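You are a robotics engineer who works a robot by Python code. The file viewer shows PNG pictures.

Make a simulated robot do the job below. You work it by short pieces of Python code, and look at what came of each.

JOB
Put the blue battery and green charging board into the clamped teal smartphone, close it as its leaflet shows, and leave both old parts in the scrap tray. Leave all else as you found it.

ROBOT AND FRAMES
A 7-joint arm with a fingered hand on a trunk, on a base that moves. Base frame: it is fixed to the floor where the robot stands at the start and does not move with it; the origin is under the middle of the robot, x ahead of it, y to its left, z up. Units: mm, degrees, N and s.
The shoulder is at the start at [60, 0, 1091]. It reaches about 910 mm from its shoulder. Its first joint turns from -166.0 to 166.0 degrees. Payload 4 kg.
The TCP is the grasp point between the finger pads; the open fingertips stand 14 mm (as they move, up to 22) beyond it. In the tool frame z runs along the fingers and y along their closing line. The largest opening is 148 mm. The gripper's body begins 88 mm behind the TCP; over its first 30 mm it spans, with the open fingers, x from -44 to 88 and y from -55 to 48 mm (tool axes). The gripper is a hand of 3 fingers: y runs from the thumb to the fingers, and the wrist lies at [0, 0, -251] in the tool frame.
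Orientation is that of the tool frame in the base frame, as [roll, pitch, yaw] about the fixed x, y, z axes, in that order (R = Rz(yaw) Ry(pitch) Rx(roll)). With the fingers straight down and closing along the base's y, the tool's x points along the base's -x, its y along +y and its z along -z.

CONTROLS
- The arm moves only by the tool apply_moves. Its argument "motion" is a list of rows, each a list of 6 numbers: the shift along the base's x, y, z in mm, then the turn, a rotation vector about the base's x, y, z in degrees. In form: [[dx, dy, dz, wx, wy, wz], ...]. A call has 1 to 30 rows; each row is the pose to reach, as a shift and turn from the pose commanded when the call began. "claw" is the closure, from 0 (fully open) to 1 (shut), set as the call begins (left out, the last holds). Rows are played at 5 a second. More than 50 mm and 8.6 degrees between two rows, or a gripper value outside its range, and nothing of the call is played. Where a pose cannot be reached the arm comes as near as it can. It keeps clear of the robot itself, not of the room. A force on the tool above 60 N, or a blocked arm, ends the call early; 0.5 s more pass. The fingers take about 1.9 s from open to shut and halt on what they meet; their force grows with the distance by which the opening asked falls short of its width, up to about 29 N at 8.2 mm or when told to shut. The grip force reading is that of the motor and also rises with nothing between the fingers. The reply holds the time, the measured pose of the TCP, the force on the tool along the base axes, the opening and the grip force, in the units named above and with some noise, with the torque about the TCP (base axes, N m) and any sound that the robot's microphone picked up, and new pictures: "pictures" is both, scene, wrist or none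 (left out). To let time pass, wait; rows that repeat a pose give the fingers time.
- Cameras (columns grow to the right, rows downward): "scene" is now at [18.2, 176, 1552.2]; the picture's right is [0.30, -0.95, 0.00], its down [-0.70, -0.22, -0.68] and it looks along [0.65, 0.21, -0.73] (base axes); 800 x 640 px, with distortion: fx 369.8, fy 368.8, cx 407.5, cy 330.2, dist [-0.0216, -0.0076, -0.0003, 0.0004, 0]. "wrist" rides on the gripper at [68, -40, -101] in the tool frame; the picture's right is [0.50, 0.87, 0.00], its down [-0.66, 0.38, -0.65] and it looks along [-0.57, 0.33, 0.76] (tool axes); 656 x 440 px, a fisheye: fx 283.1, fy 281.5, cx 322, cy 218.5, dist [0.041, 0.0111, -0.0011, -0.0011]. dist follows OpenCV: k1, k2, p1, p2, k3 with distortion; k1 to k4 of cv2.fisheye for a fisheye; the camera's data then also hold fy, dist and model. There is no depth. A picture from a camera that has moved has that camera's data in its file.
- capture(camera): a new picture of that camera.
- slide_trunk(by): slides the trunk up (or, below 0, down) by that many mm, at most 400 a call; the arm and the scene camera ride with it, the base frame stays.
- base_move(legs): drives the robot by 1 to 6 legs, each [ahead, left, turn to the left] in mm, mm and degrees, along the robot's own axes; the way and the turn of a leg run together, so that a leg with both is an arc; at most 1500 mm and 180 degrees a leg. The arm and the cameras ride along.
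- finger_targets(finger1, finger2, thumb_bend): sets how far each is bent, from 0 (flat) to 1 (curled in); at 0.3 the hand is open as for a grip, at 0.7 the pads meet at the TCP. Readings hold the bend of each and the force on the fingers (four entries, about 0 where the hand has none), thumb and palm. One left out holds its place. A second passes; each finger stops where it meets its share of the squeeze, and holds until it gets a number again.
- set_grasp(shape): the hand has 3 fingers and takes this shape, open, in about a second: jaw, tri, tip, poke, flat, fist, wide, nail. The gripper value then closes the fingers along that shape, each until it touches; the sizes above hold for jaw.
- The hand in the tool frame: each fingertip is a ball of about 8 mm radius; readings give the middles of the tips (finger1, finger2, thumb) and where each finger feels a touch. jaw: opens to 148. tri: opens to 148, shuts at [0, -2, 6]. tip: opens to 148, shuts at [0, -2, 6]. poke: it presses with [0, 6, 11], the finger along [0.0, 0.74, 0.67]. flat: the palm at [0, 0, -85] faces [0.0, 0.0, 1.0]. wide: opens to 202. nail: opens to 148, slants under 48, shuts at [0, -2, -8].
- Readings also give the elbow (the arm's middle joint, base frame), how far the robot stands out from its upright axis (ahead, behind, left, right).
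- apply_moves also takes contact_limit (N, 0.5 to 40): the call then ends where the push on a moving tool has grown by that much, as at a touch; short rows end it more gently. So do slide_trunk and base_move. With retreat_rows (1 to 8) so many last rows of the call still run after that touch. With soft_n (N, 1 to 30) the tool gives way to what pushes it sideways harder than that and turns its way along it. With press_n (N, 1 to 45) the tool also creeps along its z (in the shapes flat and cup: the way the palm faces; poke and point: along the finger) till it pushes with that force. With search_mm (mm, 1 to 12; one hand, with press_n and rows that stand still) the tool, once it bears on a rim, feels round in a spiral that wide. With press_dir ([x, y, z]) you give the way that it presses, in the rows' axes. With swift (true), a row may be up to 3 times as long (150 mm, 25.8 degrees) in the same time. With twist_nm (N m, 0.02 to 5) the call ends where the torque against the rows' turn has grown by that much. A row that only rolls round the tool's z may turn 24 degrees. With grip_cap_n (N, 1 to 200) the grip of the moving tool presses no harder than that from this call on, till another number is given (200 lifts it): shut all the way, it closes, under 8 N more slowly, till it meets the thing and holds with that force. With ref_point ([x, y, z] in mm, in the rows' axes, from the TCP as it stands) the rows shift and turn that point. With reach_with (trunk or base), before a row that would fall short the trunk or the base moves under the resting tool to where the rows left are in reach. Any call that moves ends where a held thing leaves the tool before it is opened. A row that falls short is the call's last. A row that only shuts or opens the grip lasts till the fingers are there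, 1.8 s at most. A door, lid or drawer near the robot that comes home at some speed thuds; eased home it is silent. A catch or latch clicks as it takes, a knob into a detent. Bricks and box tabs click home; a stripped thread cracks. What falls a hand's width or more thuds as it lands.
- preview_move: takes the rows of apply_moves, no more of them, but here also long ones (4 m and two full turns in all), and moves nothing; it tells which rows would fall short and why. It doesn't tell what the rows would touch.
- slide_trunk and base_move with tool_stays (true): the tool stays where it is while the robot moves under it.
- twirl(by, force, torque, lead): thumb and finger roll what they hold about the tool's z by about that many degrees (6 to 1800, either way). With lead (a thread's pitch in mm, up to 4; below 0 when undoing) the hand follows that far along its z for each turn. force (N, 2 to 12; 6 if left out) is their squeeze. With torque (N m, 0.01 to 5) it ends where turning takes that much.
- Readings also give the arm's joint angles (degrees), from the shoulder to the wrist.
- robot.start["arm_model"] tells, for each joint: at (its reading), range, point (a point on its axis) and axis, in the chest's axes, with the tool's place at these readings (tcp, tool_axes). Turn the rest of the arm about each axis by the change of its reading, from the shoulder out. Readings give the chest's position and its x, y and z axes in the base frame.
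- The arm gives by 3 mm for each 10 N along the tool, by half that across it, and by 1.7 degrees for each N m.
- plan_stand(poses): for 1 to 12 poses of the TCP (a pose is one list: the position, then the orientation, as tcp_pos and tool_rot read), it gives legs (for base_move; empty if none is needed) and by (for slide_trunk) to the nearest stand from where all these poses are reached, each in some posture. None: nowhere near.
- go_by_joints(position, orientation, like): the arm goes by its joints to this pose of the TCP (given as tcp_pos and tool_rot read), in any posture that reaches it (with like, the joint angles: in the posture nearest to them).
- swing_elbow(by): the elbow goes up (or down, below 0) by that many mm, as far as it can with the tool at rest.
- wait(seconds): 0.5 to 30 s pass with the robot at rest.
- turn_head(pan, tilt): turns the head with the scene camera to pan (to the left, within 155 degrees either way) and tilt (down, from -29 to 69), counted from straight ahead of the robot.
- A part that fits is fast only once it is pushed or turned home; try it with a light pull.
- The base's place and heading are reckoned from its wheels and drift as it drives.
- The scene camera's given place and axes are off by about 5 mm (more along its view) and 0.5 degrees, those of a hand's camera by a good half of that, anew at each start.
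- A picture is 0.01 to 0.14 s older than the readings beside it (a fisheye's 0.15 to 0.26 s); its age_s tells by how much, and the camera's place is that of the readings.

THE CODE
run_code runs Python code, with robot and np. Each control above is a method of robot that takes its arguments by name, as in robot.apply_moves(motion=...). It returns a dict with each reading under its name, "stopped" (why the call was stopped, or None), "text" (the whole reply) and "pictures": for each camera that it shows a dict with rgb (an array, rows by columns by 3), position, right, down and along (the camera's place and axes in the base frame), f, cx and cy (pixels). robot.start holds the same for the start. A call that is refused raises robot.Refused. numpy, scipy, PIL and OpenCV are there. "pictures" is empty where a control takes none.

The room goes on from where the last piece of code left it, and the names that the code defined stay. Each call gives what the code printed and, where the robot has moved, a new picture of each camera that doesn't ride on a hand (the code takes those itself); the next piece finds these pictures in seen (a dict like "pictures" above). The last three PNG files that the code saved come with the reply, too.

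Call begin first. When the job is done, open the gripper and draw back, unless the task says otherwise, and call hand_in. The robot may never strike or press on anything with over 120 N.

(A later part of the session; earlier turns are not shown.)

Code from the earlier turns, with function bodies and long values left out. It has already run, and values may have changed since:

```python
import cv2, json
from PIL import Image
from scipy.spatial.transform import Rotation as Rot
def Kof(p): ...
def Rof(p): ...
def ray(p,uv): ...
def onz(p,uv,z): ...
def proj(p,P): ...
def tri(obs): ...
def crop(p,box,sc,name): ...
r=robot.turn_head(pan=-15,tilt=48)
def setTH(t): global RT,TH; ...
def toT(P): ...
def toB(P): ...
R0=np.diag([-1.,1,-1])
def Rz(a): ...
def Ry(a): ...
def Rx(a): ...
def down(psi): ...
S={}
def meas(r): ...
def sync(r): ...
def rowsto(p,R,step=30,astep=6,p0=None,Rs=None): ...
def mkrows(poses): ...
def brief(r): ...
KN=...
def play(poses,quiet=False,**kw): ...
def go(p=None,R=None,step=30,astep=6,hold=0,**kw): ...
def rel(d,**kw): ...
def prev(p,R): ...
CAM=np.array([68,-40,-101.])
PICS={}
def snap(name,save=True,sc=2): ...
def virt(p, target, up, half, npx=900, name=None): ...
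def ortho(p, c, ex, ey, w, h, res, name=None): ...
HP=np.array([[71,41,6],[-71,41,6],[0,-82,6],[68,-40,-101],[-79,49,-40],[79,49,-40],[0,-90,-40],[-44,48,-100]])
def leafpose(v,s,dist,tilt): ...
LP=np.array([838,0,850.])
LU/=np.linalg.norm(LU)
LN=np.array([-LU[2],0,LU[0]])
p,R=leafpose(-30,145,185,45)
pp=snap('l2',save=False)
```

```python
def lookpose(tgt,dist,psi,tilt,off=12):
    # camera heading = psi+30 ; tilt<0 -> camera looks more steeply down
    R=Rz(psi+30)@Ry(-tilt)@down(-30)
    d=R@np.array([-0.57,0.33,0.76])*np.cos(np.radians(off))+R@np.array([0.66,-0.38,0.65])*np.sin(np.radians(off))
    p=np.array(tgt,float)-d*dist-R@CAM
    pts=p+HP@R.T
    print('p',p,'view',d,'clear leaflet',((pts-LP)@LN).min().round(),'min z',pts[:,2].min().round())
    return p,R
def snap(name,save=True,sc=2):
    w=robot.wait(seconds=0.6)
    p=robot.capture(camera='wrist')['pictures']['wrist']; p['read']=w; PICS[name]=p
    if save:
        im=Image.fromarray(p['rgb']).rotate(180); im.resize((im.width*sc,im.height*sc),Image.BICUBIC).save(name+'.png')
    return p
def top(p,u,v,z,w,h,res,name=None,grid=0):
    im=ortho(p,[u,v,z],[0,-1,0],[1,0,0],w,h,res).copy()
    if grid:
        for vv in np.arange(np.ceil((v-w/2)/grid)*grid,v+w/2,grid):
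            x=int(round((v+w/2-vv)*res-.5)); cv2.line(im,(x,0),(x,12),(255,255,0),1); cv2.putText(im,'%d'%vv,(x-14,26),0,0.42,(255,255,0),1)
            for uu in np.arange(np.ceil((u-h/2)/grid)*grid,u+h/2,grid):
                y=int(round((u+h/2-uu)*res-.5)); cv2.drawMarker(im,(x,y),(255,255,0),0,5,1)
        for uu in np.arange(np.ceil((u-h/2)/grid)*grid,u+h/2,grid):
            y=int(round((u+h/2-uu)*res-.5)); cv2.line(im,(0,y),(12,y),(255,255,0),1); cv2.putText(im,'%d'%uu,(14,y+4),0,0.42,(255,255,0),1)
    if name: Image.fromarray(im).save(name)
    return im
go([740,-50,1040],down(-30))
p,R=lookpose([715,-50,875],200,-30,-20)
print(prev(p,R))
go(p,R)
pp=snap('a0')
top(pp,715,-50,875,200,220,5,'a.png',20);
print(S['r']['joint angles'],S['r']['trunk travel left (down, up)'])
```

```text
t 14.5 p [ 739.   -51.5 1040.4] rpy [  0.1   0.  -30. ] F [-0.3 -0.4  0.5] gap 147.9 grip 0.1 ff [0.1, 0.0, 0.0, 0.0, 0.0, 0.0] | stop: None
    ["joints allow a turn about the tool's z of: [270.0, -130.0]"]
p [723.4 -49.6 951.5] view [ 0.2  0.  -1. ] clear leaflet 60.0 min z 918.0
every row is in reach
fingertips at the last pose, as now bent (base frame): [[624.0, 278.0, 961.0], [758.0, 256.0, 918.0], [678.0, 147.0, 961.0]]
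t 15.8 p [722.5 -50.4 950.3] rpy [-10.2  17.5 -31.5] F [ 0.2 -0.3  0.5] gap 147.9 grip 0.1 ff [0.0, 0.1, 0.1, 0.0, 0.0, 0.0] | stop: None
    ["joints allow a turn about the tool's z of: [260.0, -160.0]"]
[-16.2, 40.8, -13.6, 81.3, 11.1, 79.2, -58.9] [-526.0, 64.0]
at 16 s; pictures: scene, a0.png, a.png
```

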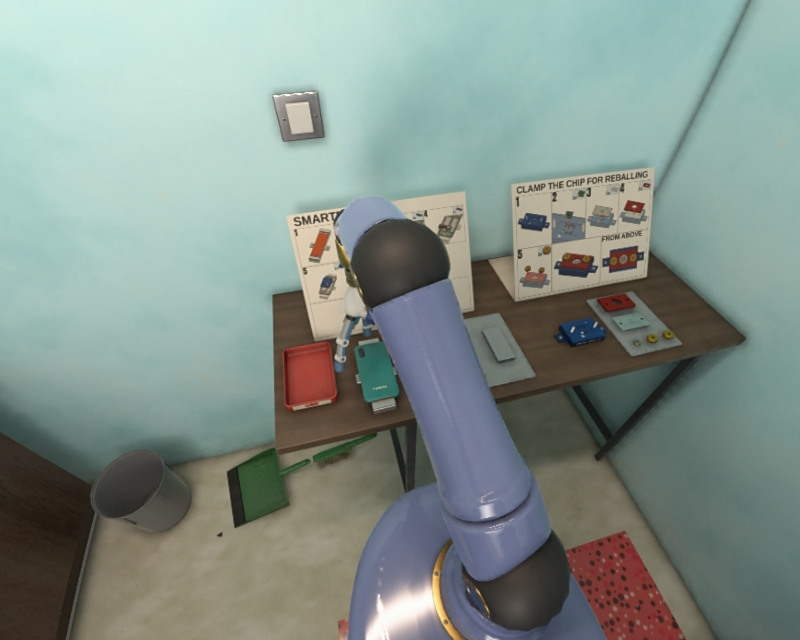

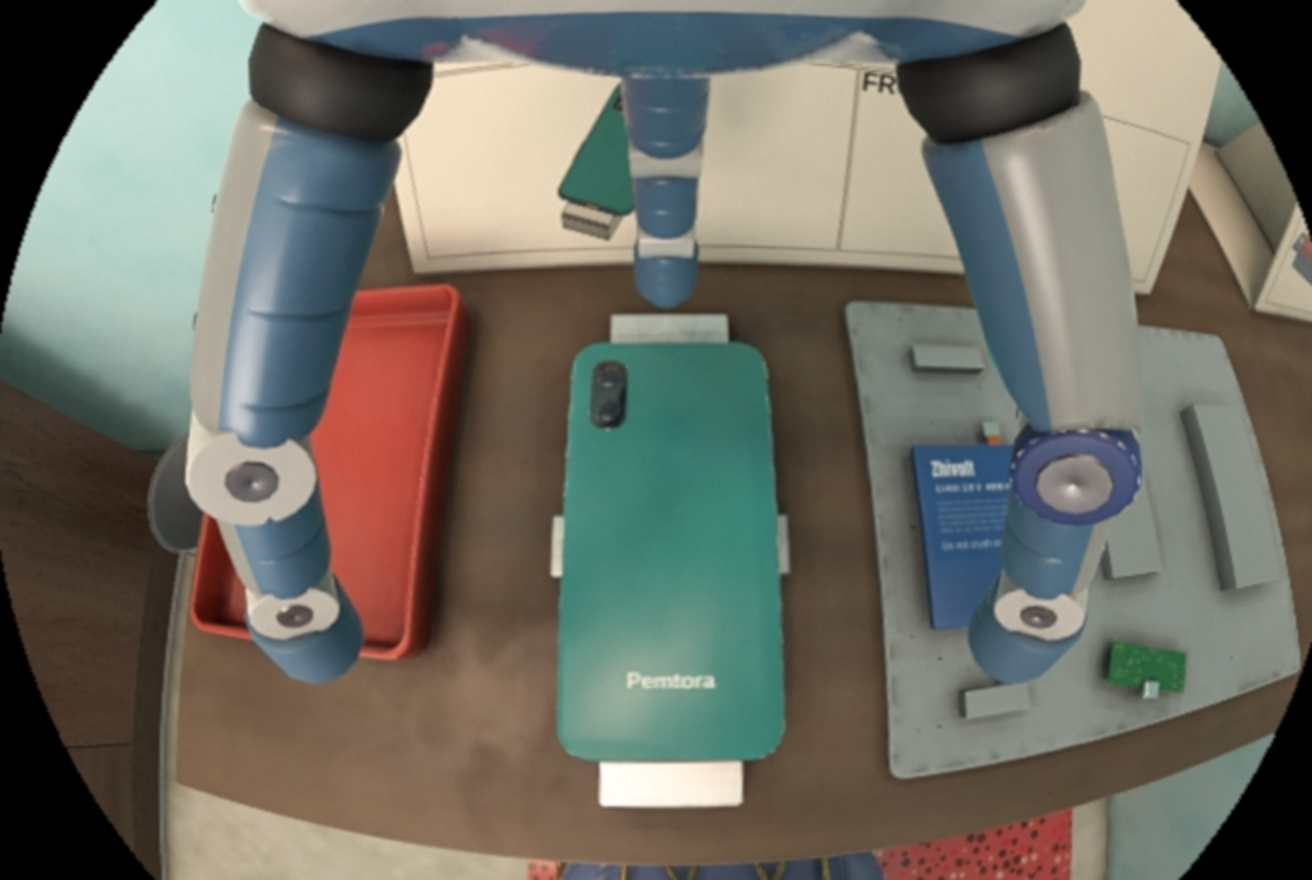

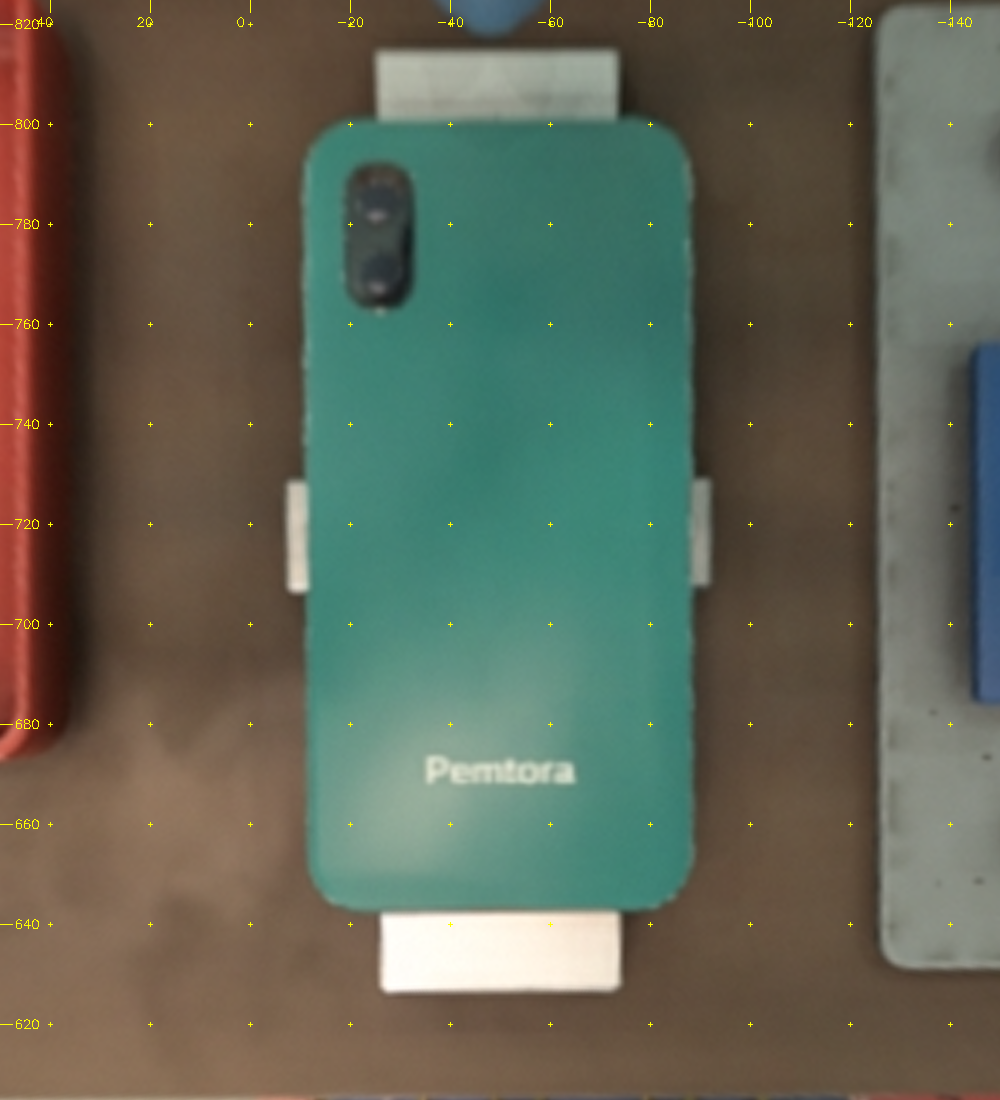

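```python
for nm,tg,dist,psi,tilt in [('m0',[715,-200,860],200,-30,-20),('m1',[715,-300,860],210,-30,-20),('m2',[715,-210,860],200,-120,-15),('m3',[700,-200,860],200,-210,-15),('m4',[700,-200,860],240,-210,0)]:
    p,R=lookpose(tg,dist,psi,tilt)
    if nm in('m2','m3'):
        go(p+[0,0,20],R,quiet=True)
    r=go(p,R)
    pp=snap(nm,save=False)
    print(r['joint angles'])
top(PICS['m0'],725,-220,860,240,240,4.5,'a.png',20);
top(PICS['m1'],725,-300,860,240,240,4.5,'b.png',20);
top(PICS['m3'],725,-220,860,240,240,4.5,'c.png',20);
```

```text
p [ 723.4 -199.6  936.5] view [ 0.2  0.  -1. ] clear leaflet 53.0 min z 903.0
t 18.0 p [ 722.9 -199.3  937. ] rpy [-10.3  17.5 -31.4] F [-0.7  0.2  0.2] gap 147.9 grip 0.1 ff [0.0, 0.1, 0.0, 0.0, 0.0, 0.0] | stop: None
    ["joints allow a turn about the tool's z of: [280.0, -140.0]"]
[-1.7, 42.2, -15.7, 82.2, 7.1, 76.9, -73.9]
p [ 721.8 -299.6  946.4] view [ 0.2  0.  -1. ] clear leaflet 59.0 min z 913.0
t 19.8 p [ 721.5 -298.4  947. ] rpy [-10.2  17.5 -31.5] F [-0.1  0.1 -0.3] gap 147.9 grip 0.0 ff [0.0, 0.1, 0.0, 0.0, 0.1, 0.1] | stop: None
    ["joints allow a turn about the tool's z of: [290.0, -120.0]"]
[7.5, 45.1, -18.6, 75.7, 5.9, 80.0, -84.2]
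p [ 715.4 -211.7  936.9] view [ 0.  -0.2 -1. ] clear leaflet 87.0 min z 910.0
t 24.6 p [ 715.  -212.8  937.4] rpy [  -7.9   13.4 -120.9] F [-0.6  0.2  0.2] gap 147.9 grip 0.0 ff [0.0, 0.1, 0.0, 0.0, 0.0, 0.1] | stop: None
    ["joints allow a turn about the tool's z of: [210.0, -230.0]"]
[-3.3, 33.0, -30.4, 101.8, 35.2, 60.6, -13.5]
p [ 698.3 -200.4  936.9] view [-0.2 -0.  -1. ] clear leaflet 129.0 min z 910.0
t 29.2 p [ 697.2 -201.   936.7] rpy [ -7.7  13.  149.1] F [-0.4 -0.4 -0.1] gap 147.9 grip 0.0 ff [0.1, 0.0, 0.0, 0.0, 0.1, 0.0] | stop: None
    ["joints allow a turn about the tool's z of: [120.0, -340.0]"]
[-33.8, 24.8, -53.8, 123.8, 45.4, 33.7, 69.4]
p [ 737.7 -200.4  969.8] view [-0.5 -0.  -0.9] clear leaflet 104.0 min z 964.0
t 30.8 p [ 737.1 -200.5  971.4] rpy [  0.    0.  149.9] F [-0.5  0.1 -0.2] gap 147.9 grip 0.0 ff [0.1, 0.0, 0.0, 0.0, 0.0, 0.0] | stop: None
    ["joints allow a turn about the tool's z of: [110.0, -330.0]"]
[-30.1, 38.0, -55.9, 98.4, 34.9, 62.9, 84.0]
at 31 s; pictures: scene, a.png, b.png, c.png
```

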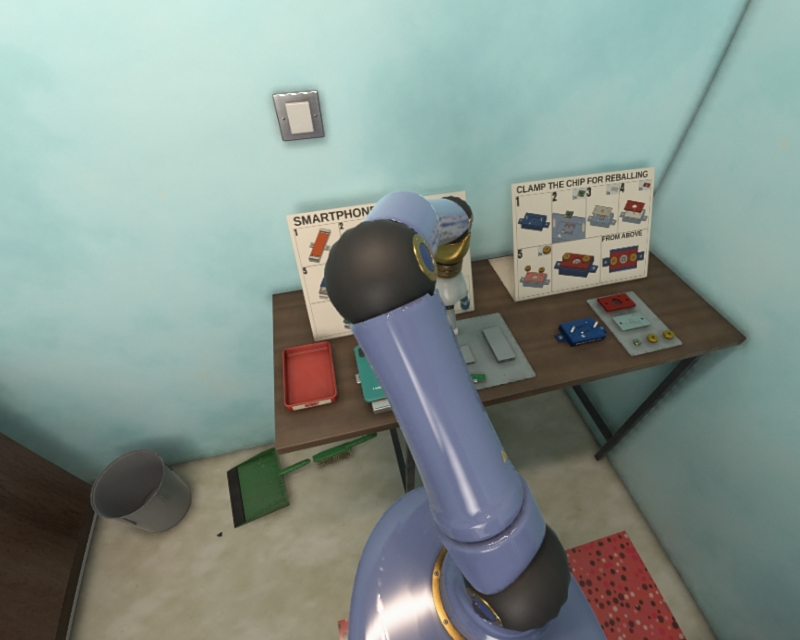

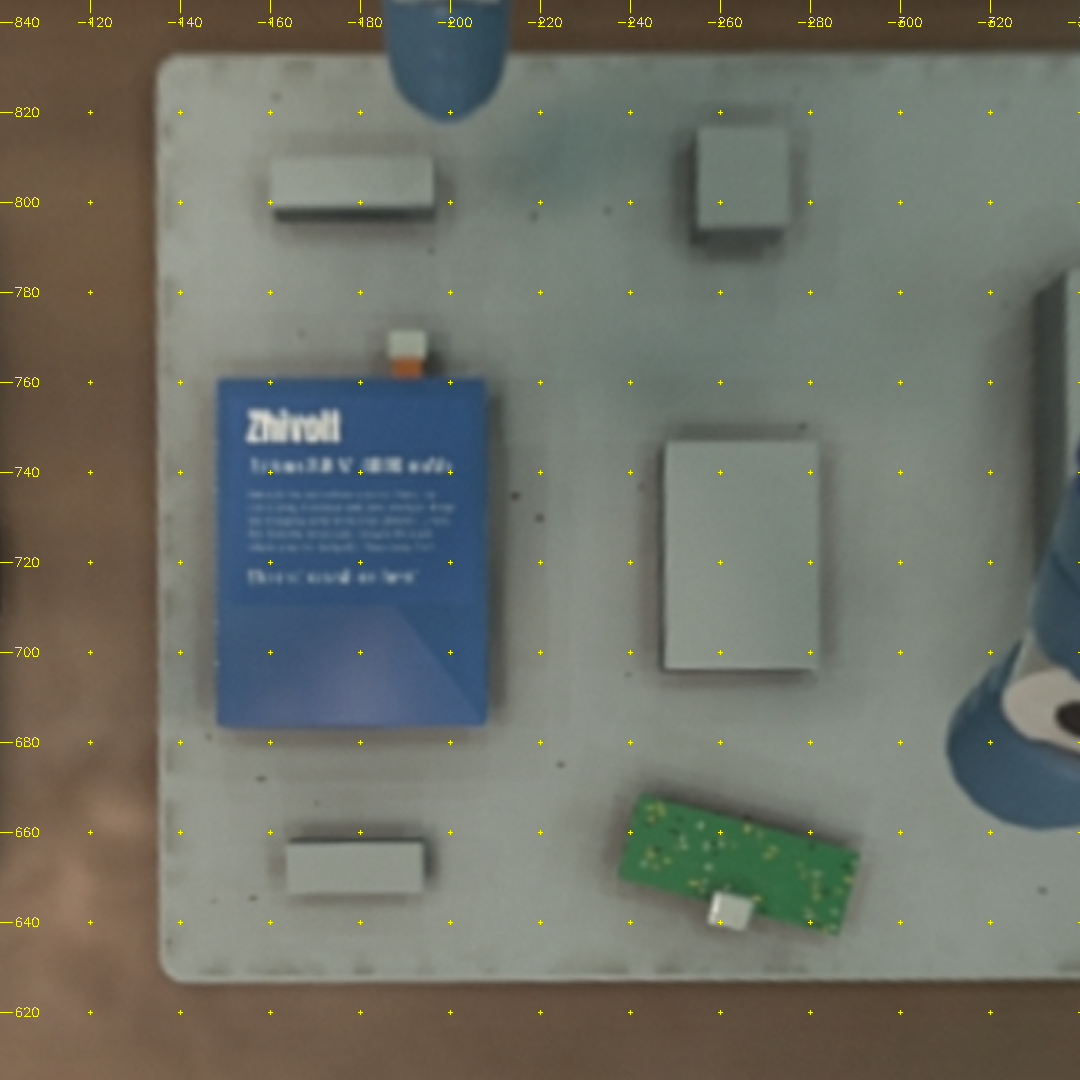

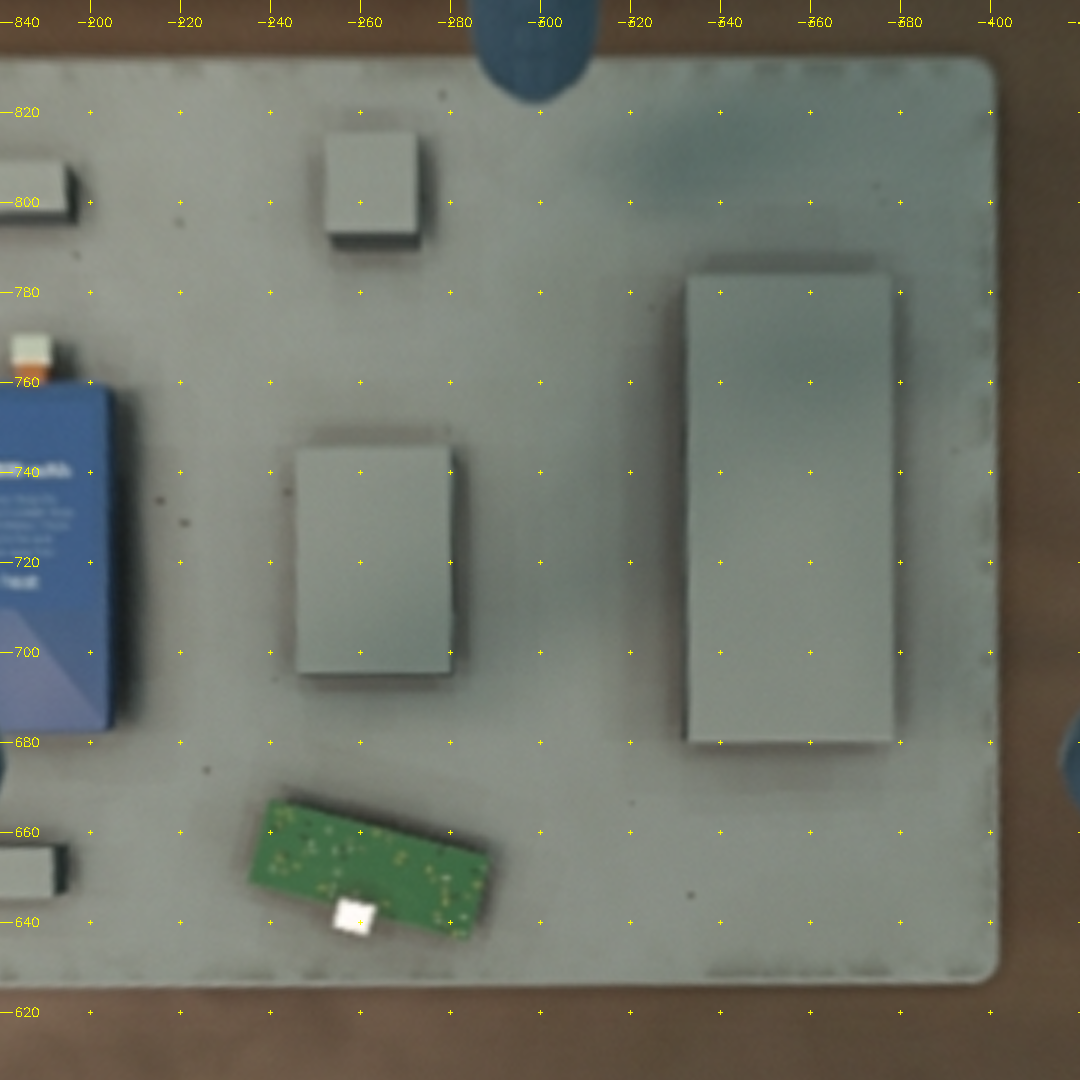

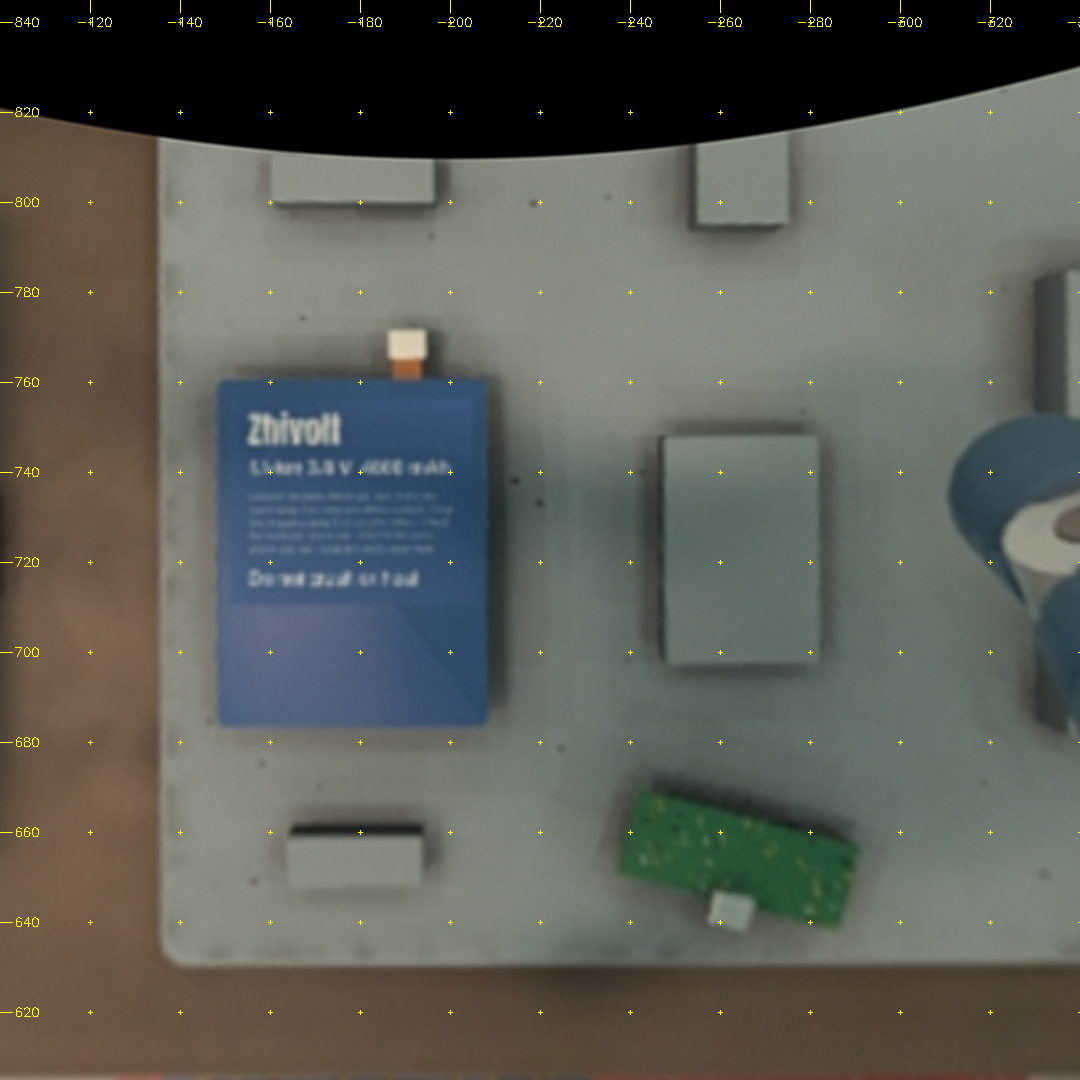

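```python
A=[]
for i in range(6):
    c=robot.capture(camera='wrist')['pictures']['wrist']; w=robot.wait(seconds=0.5)
    A.append(np.r_[c['position'],np.array(c['along'])*1000,w['tcp_pos'],w['tool_rot'],w['contact_force']])
print(np.array(A))
SPK=np.array([(734.7,-214.4),(729.8,-219.8),(675,-224.5),(672,-158),(645.4,-156),(797,-218.5),(789.3,-196),(750.5,-278.3),(647,-331.5),(771,-167),(798,-235),(681.3,-146.3),(824,-278),(804,-374)])
for nm in ['m0','m2','m4']:
    pass
ims=[top(PICS[n],725,-220,855,200,200,3,None,20) for n in ['m0','m2','m3','m4']]
Image.fromarray(np.vstack([np.hstack(ims[:2]),np.hstack(ims[2:])])).save('a.png')
```

```text
[[ 831.1  124.5 1070.9 -602.4 -248.3 -758.6  758.2   94.6  971.2 -179.9   -0.1   -7.8    1.1    0.4    0. ]
 [ 831.1  124.5 1070.9 -602.3 -248.2 -758.7  758.3   94.6  971.2 -179.9   -0.1   -7.8   -0.1    0.2    0.5]
 [ 831.1  124.5 1070.9 -602.2 -248.3 -758.7  758.2   94.6  971.2 -179.9   -0.1   -7.8    0.4    0.9    0.4]
 [ 831.1  124.5 1070.9 -602.3 -248.3 -758.7  758.3   94.6  971.2 -179.9   -0.1   -7.8    0.2    0.5   -0.1]
 [ 831.1  124.5 1070.9 -602.3 -248.3 -758.7  758.3   94.6  971.2 -179.9   -0.1   -7.8   -0.2   -0.3   -1.2]
 [ 831.1  124.5 1070.9 -602.3 -248.2 -758.7  758.2   94.5  971.2 -179.9   -0.1   -7.8   -1.     0.6    0.3]]
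at 34 s; pictures: scene, a.png
```

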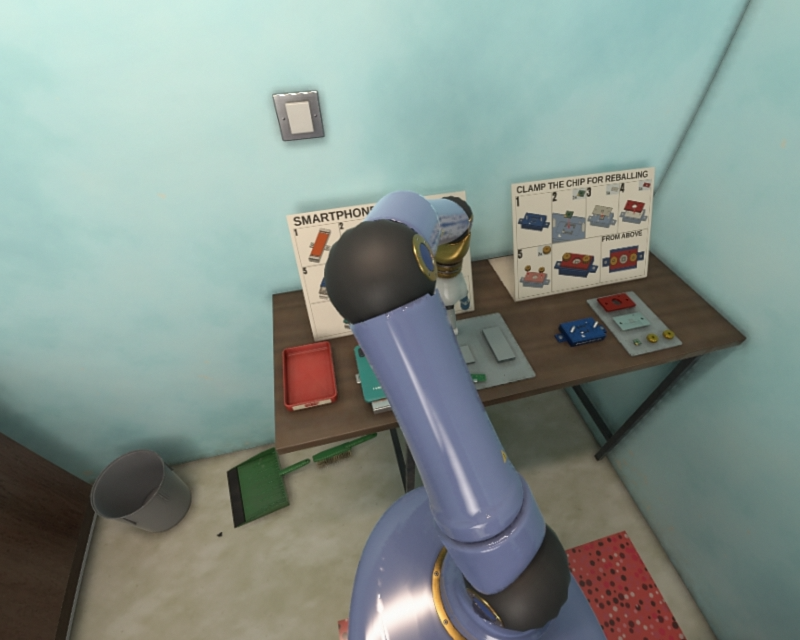

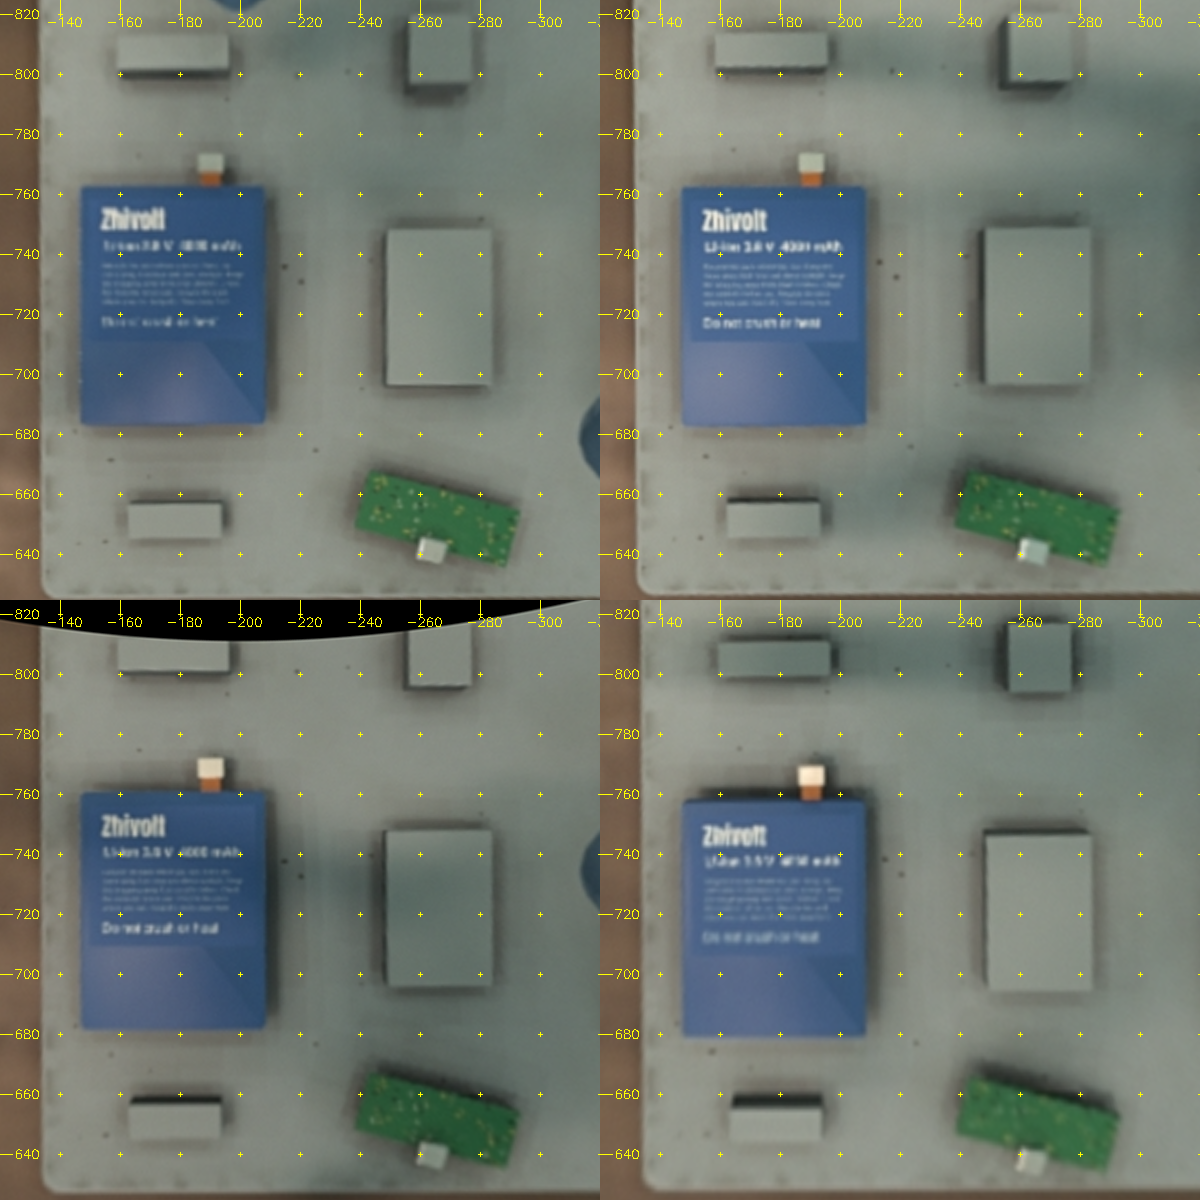

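```python
for nm,p,psi in [('m5',[720,-215,910],-180),('m6',[710,-200,915],-135),('m7',[715,-200,905],-90),('m8',[700,-215,950],-45),('m9',[700,-215,905],0),('m10',[710,-225,915],45)]:
    r=go(p,down(psi),quiet=True); pp=snap(nm,save=False); print(nm,r['joint angles'],r['stopped'],meas(pp['read'])[0])
from scipy.ndimage import gaussian_filter
from scipy.optimize import least_squares
def speck(p,u,v,z,w=9):
    res=5
    uv0=proj(p,toB([u,v,z]))[0]
    if not(12<uv0[0]<644 and 8<uv0[1]<430): return None
    im=ortho(p,[u,v,z],[0,-1,0],[1,0,0],w+10,w+10,res).astype(float)
    c=im[35:-35,35:-35].reshape(-1,3).mean(0)
    if c[2]>c[0]*1.15 or c.mean()<70: return None
    g=im.mean(2); d=gaussian_filter(g,2.5)-gaussian_filter(g,7)
    m=5*res; dd=d[m:-m,m:-m]; i,j=np.unravel_index(dd.argmin(),dd.shape)
    if dd.min()>-1.8 or min(i,j)<2 or max(i,j)>dd.shape[0]-3: return None
    i+=m;j+=m
    di=.5*(d[i-1,j]-d[i+1,j])/(d[i-1,j]-2*d[i,j]+d[i+1,j]); dj=.5*(d[i,j-1]-d[i,j+1])/(d[i,j-1]-2*d[i,j]+d[i,j+1])
    W=w+10
    P=[u+W/2-(i+di+.5)/res, v+W/2-(j+dj+.5)/res, z]
    return proj(p,toB(P))[0],P
SPK=np.array([(737,-214.5),(732,-220),(676,-225),(673,-157),(645.4,-155),(801,-218.7),(793,-196),(753,-279.5),(647,-333),(774.5,-166.5),(802,-236),(682,-145),(826,-278),(806,-376)])
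names=['m%d'%i for i in range(11)]
OBS=[]
for n in names:
    for k,(u,v) in enumerate(SPK):
        o=speck(PICS[n],u,v,854,w=7)
        if o is not None: OBS.append((n,k,o[0]))
print(len(OBS))
def corr(p,x):
    q=dict(p); R=Rof(p); 
    U,_,Vt=np.linalg.svd(R); R=U@Vt
    q['position']=np.array(p['position'])+R@x[:3]
    Rn=R@Rot.from_rotvec(x[3:6],degrees=True).as_matrix()
    q['right'],q['down'],q['along']=Rn.T
    return q
def resid(x):
    C={n:corr(PICS[n],x[:6]) for n in names}
    P=np.c_[x[7:].reshape(-1,2),np.full(len(SPK),x[6])]
    return np.concatenate([proj(C[n],toB(P[k]))[0]-uv for n,k,uv in OBS]+[(x[7:]-SPK.ravel())*0.001])
x0=np.r_[np.zeros(6),854,SPK.ravel()]
sol=least_squares(resid,x0,loss='cauchy',f_scale=0.4)
np.set_printoptions(precision=2)
print(sol.x[:7]); e=resid(sol.x)[:2*len(OBS)].reshape(-1,2)
for n in names:
    ii=[i for i,o in enumerate(OBS) if o[0]==n]; print(n,len(ii),np.median(e[ii],0),np.linalg.norm(e[ii],axis=1))
```

```text
m5 [-22.2, 37.6, -45.0, 105.3, 33.7, 51.1, 51.9] None [ 721.3 -215.3  912.5]
m6 [-18.3, 32.1, -36.1, 108.2, 25.0, 47.4, 15.0] None [ 711.  -199.9  914.3]
m7 [-8.6, 31.3, -23.8, 107.1, 17.4, 45.2, -23.7] None [ 715.5 -200.6  906.3]
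m8 [0.4, 23.7, -14.7, 107.8, 7.9, 49.6, -63.1] None [ 700.7 -215.7  950.9]
m9 [8.1, 27.8, -5.2, 110.0, 3.5, 42.4, -104.3] None [ 700.5 -215.   906.3]
m10 [18.1, 28.4, 6.0, 106.6, -4.3, 45.4, -143.8] None [ 709.1 -225.6  917.9]
126
[  1.17   0.19   3.28   0.05  -0.49   0.4  853.43]
m0 12 [ 0.28 -0.31] [0.45 0.54 0.45 0.33 0.29 0.5  0.19 0.62 0.35 0.17 0.51 6.26]
m1 12 [-0.05  0.06] [0.08 0.1  0.07 0.2  0.49 0.38 0.1  0.03 0.18 0.71 0.15 2.81]
m2 13 [-0.51  0.81] [1.29 1.21 0.75 1.03 0.94 1.21 1.56 4.2  0.4  1.56 0.99 1.06 0.43]
m3 9 [ 0.05 -0.28] [0.14 0.23 0.41 0.15 0.53 0.48 0.45 0.28 0.51]
m4 10 [0.13 0.05] [0.15 0.12 0.18 0.29 0.21 0.17 0.28 0.27 0.24 0.05]
m5 11 [-2.18  1.22] [2.81 2.9  2.73 2.71 1.91 2.61 1.97 3.29 1.77 2.76 0.39]
m6 11 [ 0.07 -0.38] [0.37 0.44 0.3  0.49 0.39 0.38 0.37 0.59 0.63 0.56 0.34]
m7 13 [0.46 0.14] [0.69 0.57 0.33 0.39 0.28 0.7  0.67 2.82 0.8  0.55 0.96 0.4  2.83]
m8 12 [-0.28 -0.53] [0.77 0.7  0.66 1.06 1.14 0.95 1.15 0.28 0.53 0.29 1.09 1.06]
m9 13 [-0.28  0.  ] [0.07 0.04 0.3  0.82 1.04 0.16 0.5  5.15 0.23 0.79 0.81 0.14 2.09]
m10 10 [-0.14  0.16] [0.15 0.35 0.56 0.28 0.3  0.14 0.65 8.95 0.2  0.3 ]
at 49 s; pictures: scene
```

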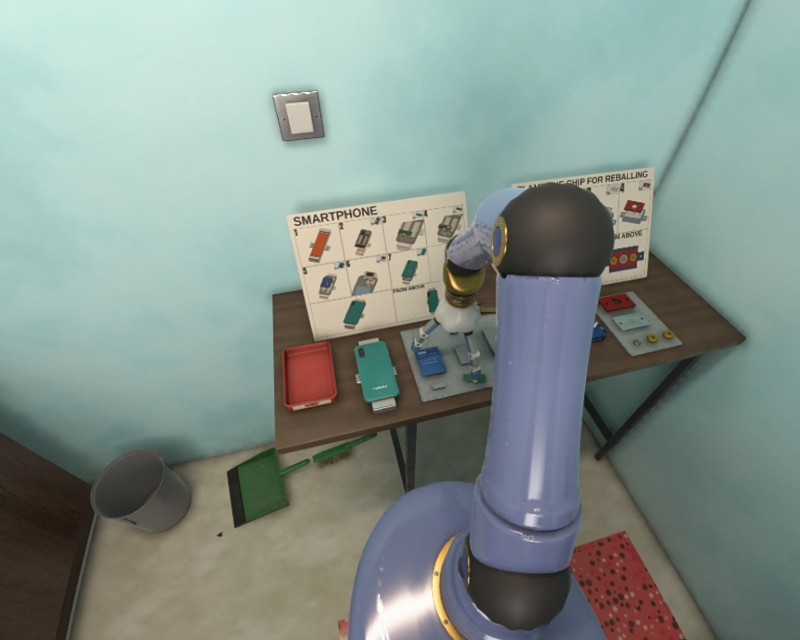

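```python
CAL=sol.x[:6].copy()
go([690,-215,980],down(0),quiet=True)
HK={}
for sh in ['jaw','tip','nail']:
    r=robot.set_grasp(shape=sh)
    print(sh)
    for c in [0,0.15,0.3,0.45,0.55,0.65,0.72,0.8,0.88,0.95]:
        r=go(claw=c,hold=3,quiet=True)
        HK[sh,c]=r
        print(c,r['finger_gap'],r['bend'],r['fingertips'],r['grip_force'])
        if c in (0.45,0.8): snap('h_%s_%d'%(sh,c*100),save=False)
ims=[np.rot90(PICS['h_%s_%d'%(sh,c)]['rgb'],2) for sh in ['jaw','tip','nail'] for c in (45,80)]
Image.fromarray(np.vstack([np.hstack(ims[i:i+2]) for i in (0,2,4)])).save('a.png')
```

```text
jaw
0 147.9 [0.3, 0.3, 0.3] [[70.5, 41.8, 5.3], [-70.4, 40.8, 6.1], [0.3, -82.0, 6.4]] 0.1
0.15 124.6 [0.36, 0.36, 0.36] [[60.1, 35.0, 5.8], [-61.1, 35.0, 6.0], [0.5, -71.1, 6.1]] 0.1
0.3 102.1 [0.42, 0.42, 0.43] [[52.4, 30.2, 6.4], [-52.1, 29.6, 6.2], [0.1, -58.3, 5.3]] 0.1
0.45 80.8 [0.48, 0.48, 0.48] [[41.9, 24.0, 6.4], [-42.0, 24.1, 5.7], [-0.9, -48.6, 5.4]] 0.2
0.55 66.2 [0.52, 0.52, 0.52] [[36.3, 20.9, 6.0], [-34.3, 21.1, 5.9], [-0.3, -40.6, 5.3]] 0.0
0.65 50.1 [0.56, 0.56, 0.57] [[28.9, 17.2, 6.1], [-28.9, 16.6, 6.8], [0.3, -33.0, 6.5]] 0.0
0.72 41.5 [0.59, 0.59, 0.59] [[24.5, 14.4, 5.8], [-25.0, 13.9, 5.4], [-0.1, -29.5, 6.5]] 0.1
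0.8 29.7 [0.62, 0.62, 0.62] [[19.1, 11.2, 6.1], [-19.6, 11.8, 5.5], [-0.2, -23.7, 6.2]] 0.1
0.88 17.2 [0.65, 0.65, 0.65] [[14.1, 7.6, 5.9], [-14.2, 8.1, 6.0], [-0.1, -15.8, 5.9]] 0.1
0.95 7.5 [0.69, 0.68, 0.68] [[9.2, 5.8, 4.8], [-10.2, 6.3, 6.4], [0.3, -11.8, 6.0]] 0.0
tip
0 147.4 [0.3, 0.3, 0.3] [[70.7, 41.2, 6.3], [-71.5, 41.8, 5.9], [-0.6, -81.8, 5.7]] 0.0
0.15 123.3 [0.36, 0.37, 0.37] [[60.3, 35.3, 6.8], [-61.1, 35.8, 6.6], [-0.2, -70.4, 5.9]] 0.1
0.3 102.0 [0.42, 0.42, 0.43] [[50.6, 29.6, 6.3], [-51.5, 30.8, 5.4], [-0.1, -60.4, 5.8]] 0.0
0.45 81.5 [0.48, 0.48, 0.48] [[41.7, 24.1, 6.0], [-41.9, 24.2, 6.0], [0.6, -49.0, 6.2]] 0.2
0.55 65.7 [0.52, 0.52, 0.52] [[34.6, 19.7, 6.8], [-35.4, 21.5, 6.1], [-0.4, -40.8, 5.5]] 0.1
0.65 52.4 [0.56, 0.57, 0.56] [[28.8, 15.3, 5.1], [-27.6, 15.8, 4.9], [-0.5, -33.5, 5.8]] 0.0
0.72 41.8 [0.59, 0.59, 0.59] [[25.1, 14.7, 7.2], [-24.8, 13.9, 6.1], [0.1, -29.6, 6.5]] 0.0
0.8 30.0 [0.62, 0.62, 0.62] [[19.1, 11.1, 5.4], [-18.7, 11.3, 5.8], [-0.3, -21.8, 5.5]] 0.1
0.88 18.3 [0.66, 0.66, 0.65] [[13.5, 8.1, 5.9], [-13.7, 8.1, 5.0], [-0.2, -16.9, 5.3]] 0.1
0.95 6.4 [0.69, 0.68, 0.68] [[10.4, 4.8, 6.0], [-10.7, 4.7, 6.3], [0.4, -10.4, 6.2]] 0.1
nail
0 147.5 [0.3, 0.3, 0.3] [[71.2, 40.1, 6.3], [-70.7, 40.9, 5.4], [-0.3, -82.1, 5.8]] 0.1
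0.15 123.0 [0.36, 0.36, 0.37] [[60.3, 34.1, 6.2], [-60.9, 35.8, 6.6], [0.2, -71.4, 6.1]] 0.0
0.3 101.5 [0.42, 0.42, 0.43] [[51.9, 30.1, 5.9], [-51.1, 30.1, 6.0], [0.0, -60.0, 5.5]] 0.1
0.45 80.7 [0.48, 0.48, 0.48] [[42.0, 24.3, 6.4], [-41.9, 23.6, 6.6], [0.4, -49.0, 6.8]] 0.0
0.55 66.5 [0.54, 0.54, 0.48] [[34.3, 18.9, 2.5], [-33.7, 19.9, 1.4], [-0.2, -40.4, 1.8]] 0.1
0.65 51.6 [0.59, 0.59, 0.48] [[29.1, 16.9, -6.2], [-29.3, 15.7, -6.1], [0.0, -34.0, -5.9]] 0.0
0.72 41.5 [0.63, 0.63, 0.51] [[25.3, 14.0, -9.2], [-24.8, 13.9, -8.7], [0.5, -29.4, -9.0]] 0.1
0.8 28.3 [0.67, 0.67, 0.55] [[19.2, 11.1, -7.8], [-18.8, 10.6, -7.8], [-0.1, -22.8, -7.9]] 0.1
0.88 17.6 [0.71, 0.71, 0.58] [[14.6, 7.9, -7.4], [-14.2, 8.1, -7.0], [-0.3, -17.8, -9.0]] 0.0
0.95 7.2 [0.73, 0.73, 0.61] [[9.8, 5.9, -7.8], [-9.8, 6.5, -8.3], [0.0, -11.8, -8.0]] 0.1
at 103 s; pictures: scene, a.png
```

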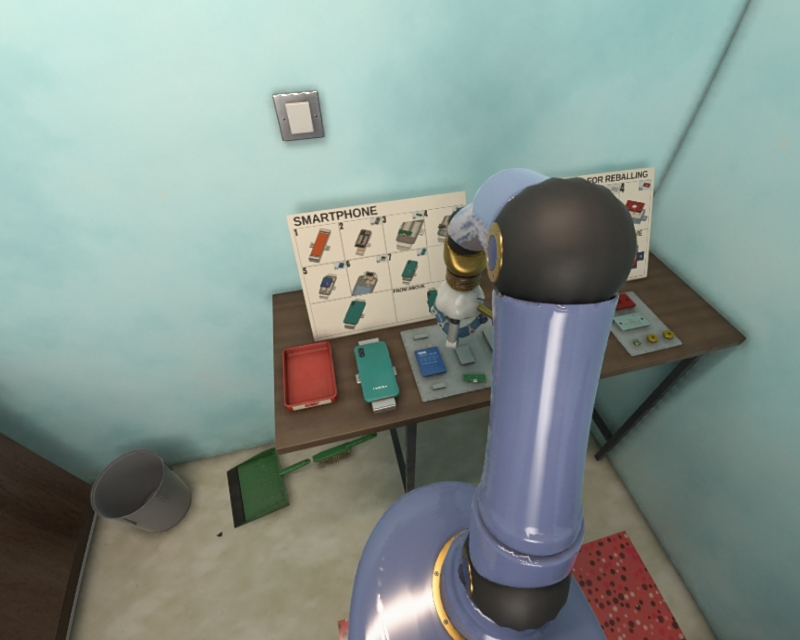

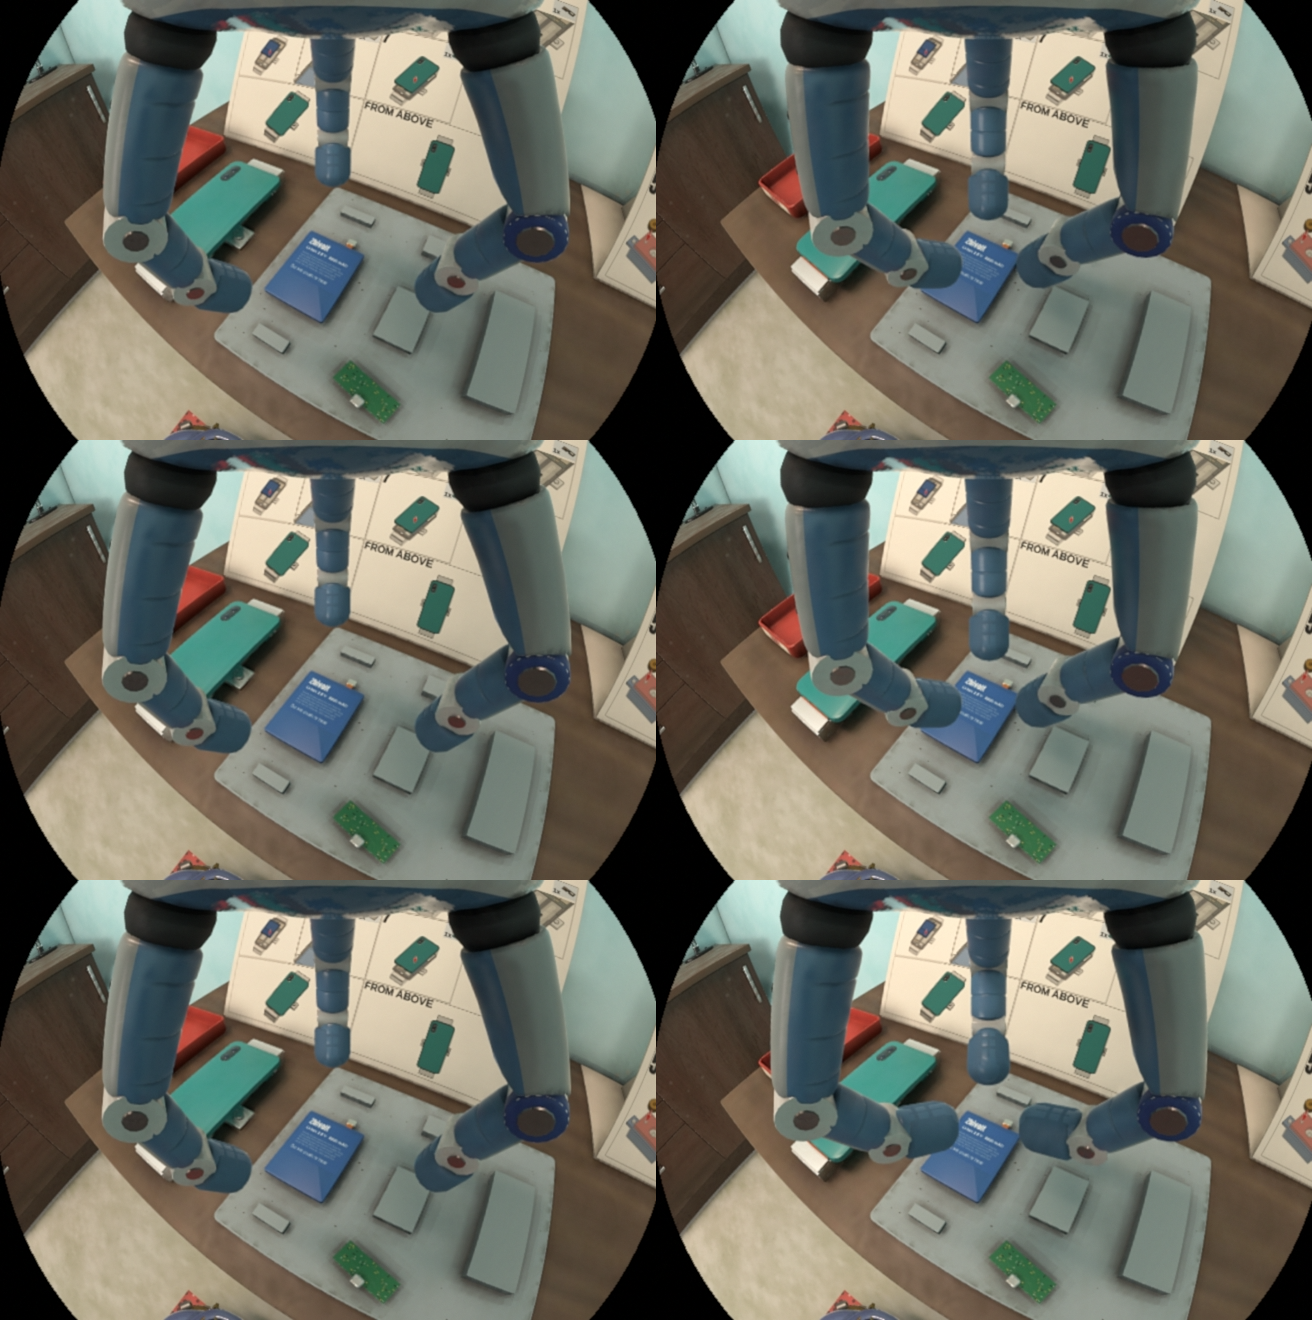

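```python
def zoom(p,box,sc,name=None):
    im=Image.fromarray(np.rot90(p['rgb'],2).copy()).crop(box); im=im.resize((int(im.width*sc),int(im.height*sc)),Image.BICUBIC)
    if name: im.save(name)
    return np.array(im)
Image.fromarray(np.vstack([zoom(PICS[n],(190,150,480,320),4) for n in ['h_jaw_80','h_nail_80']])).save('a.png')
robot.set_grasp(shape='jaw')
def snap(name,save=True,sc=2):
    w=robot.wait(seconds=0.6)
    p=robot.capture(camera='wrist')['pictures']['wrist']; p['read']=w
    p=corr(p,CAL); PICS[name]=p
    if save:
        im=Image.fromarray(p['rgb']).rotate(180); im.resize((im.width*sc,im.height*sc),Image.BICUBIC).save(name+'.png')
    return p
for n in list(PICS): PICS[n]=corr(PICS[n],CAL)
p,R=lookpose([715,-85,870],215,60,22,off=8)
print(prev(p,R))
```

```text
p [ 714.55 -150.81  929.97] view [-0.    0.82 -0.58] clear leaflet 73.0 min z 909.0
every row is in reach
fingertips at the last pose, as now bent (base frame): [[666.0, 72.0, 910.0], [690.0, 203.0, 956.0], [798.0, 125.0, 910.0]]
at 104 s; pictures: scene, a.png
```

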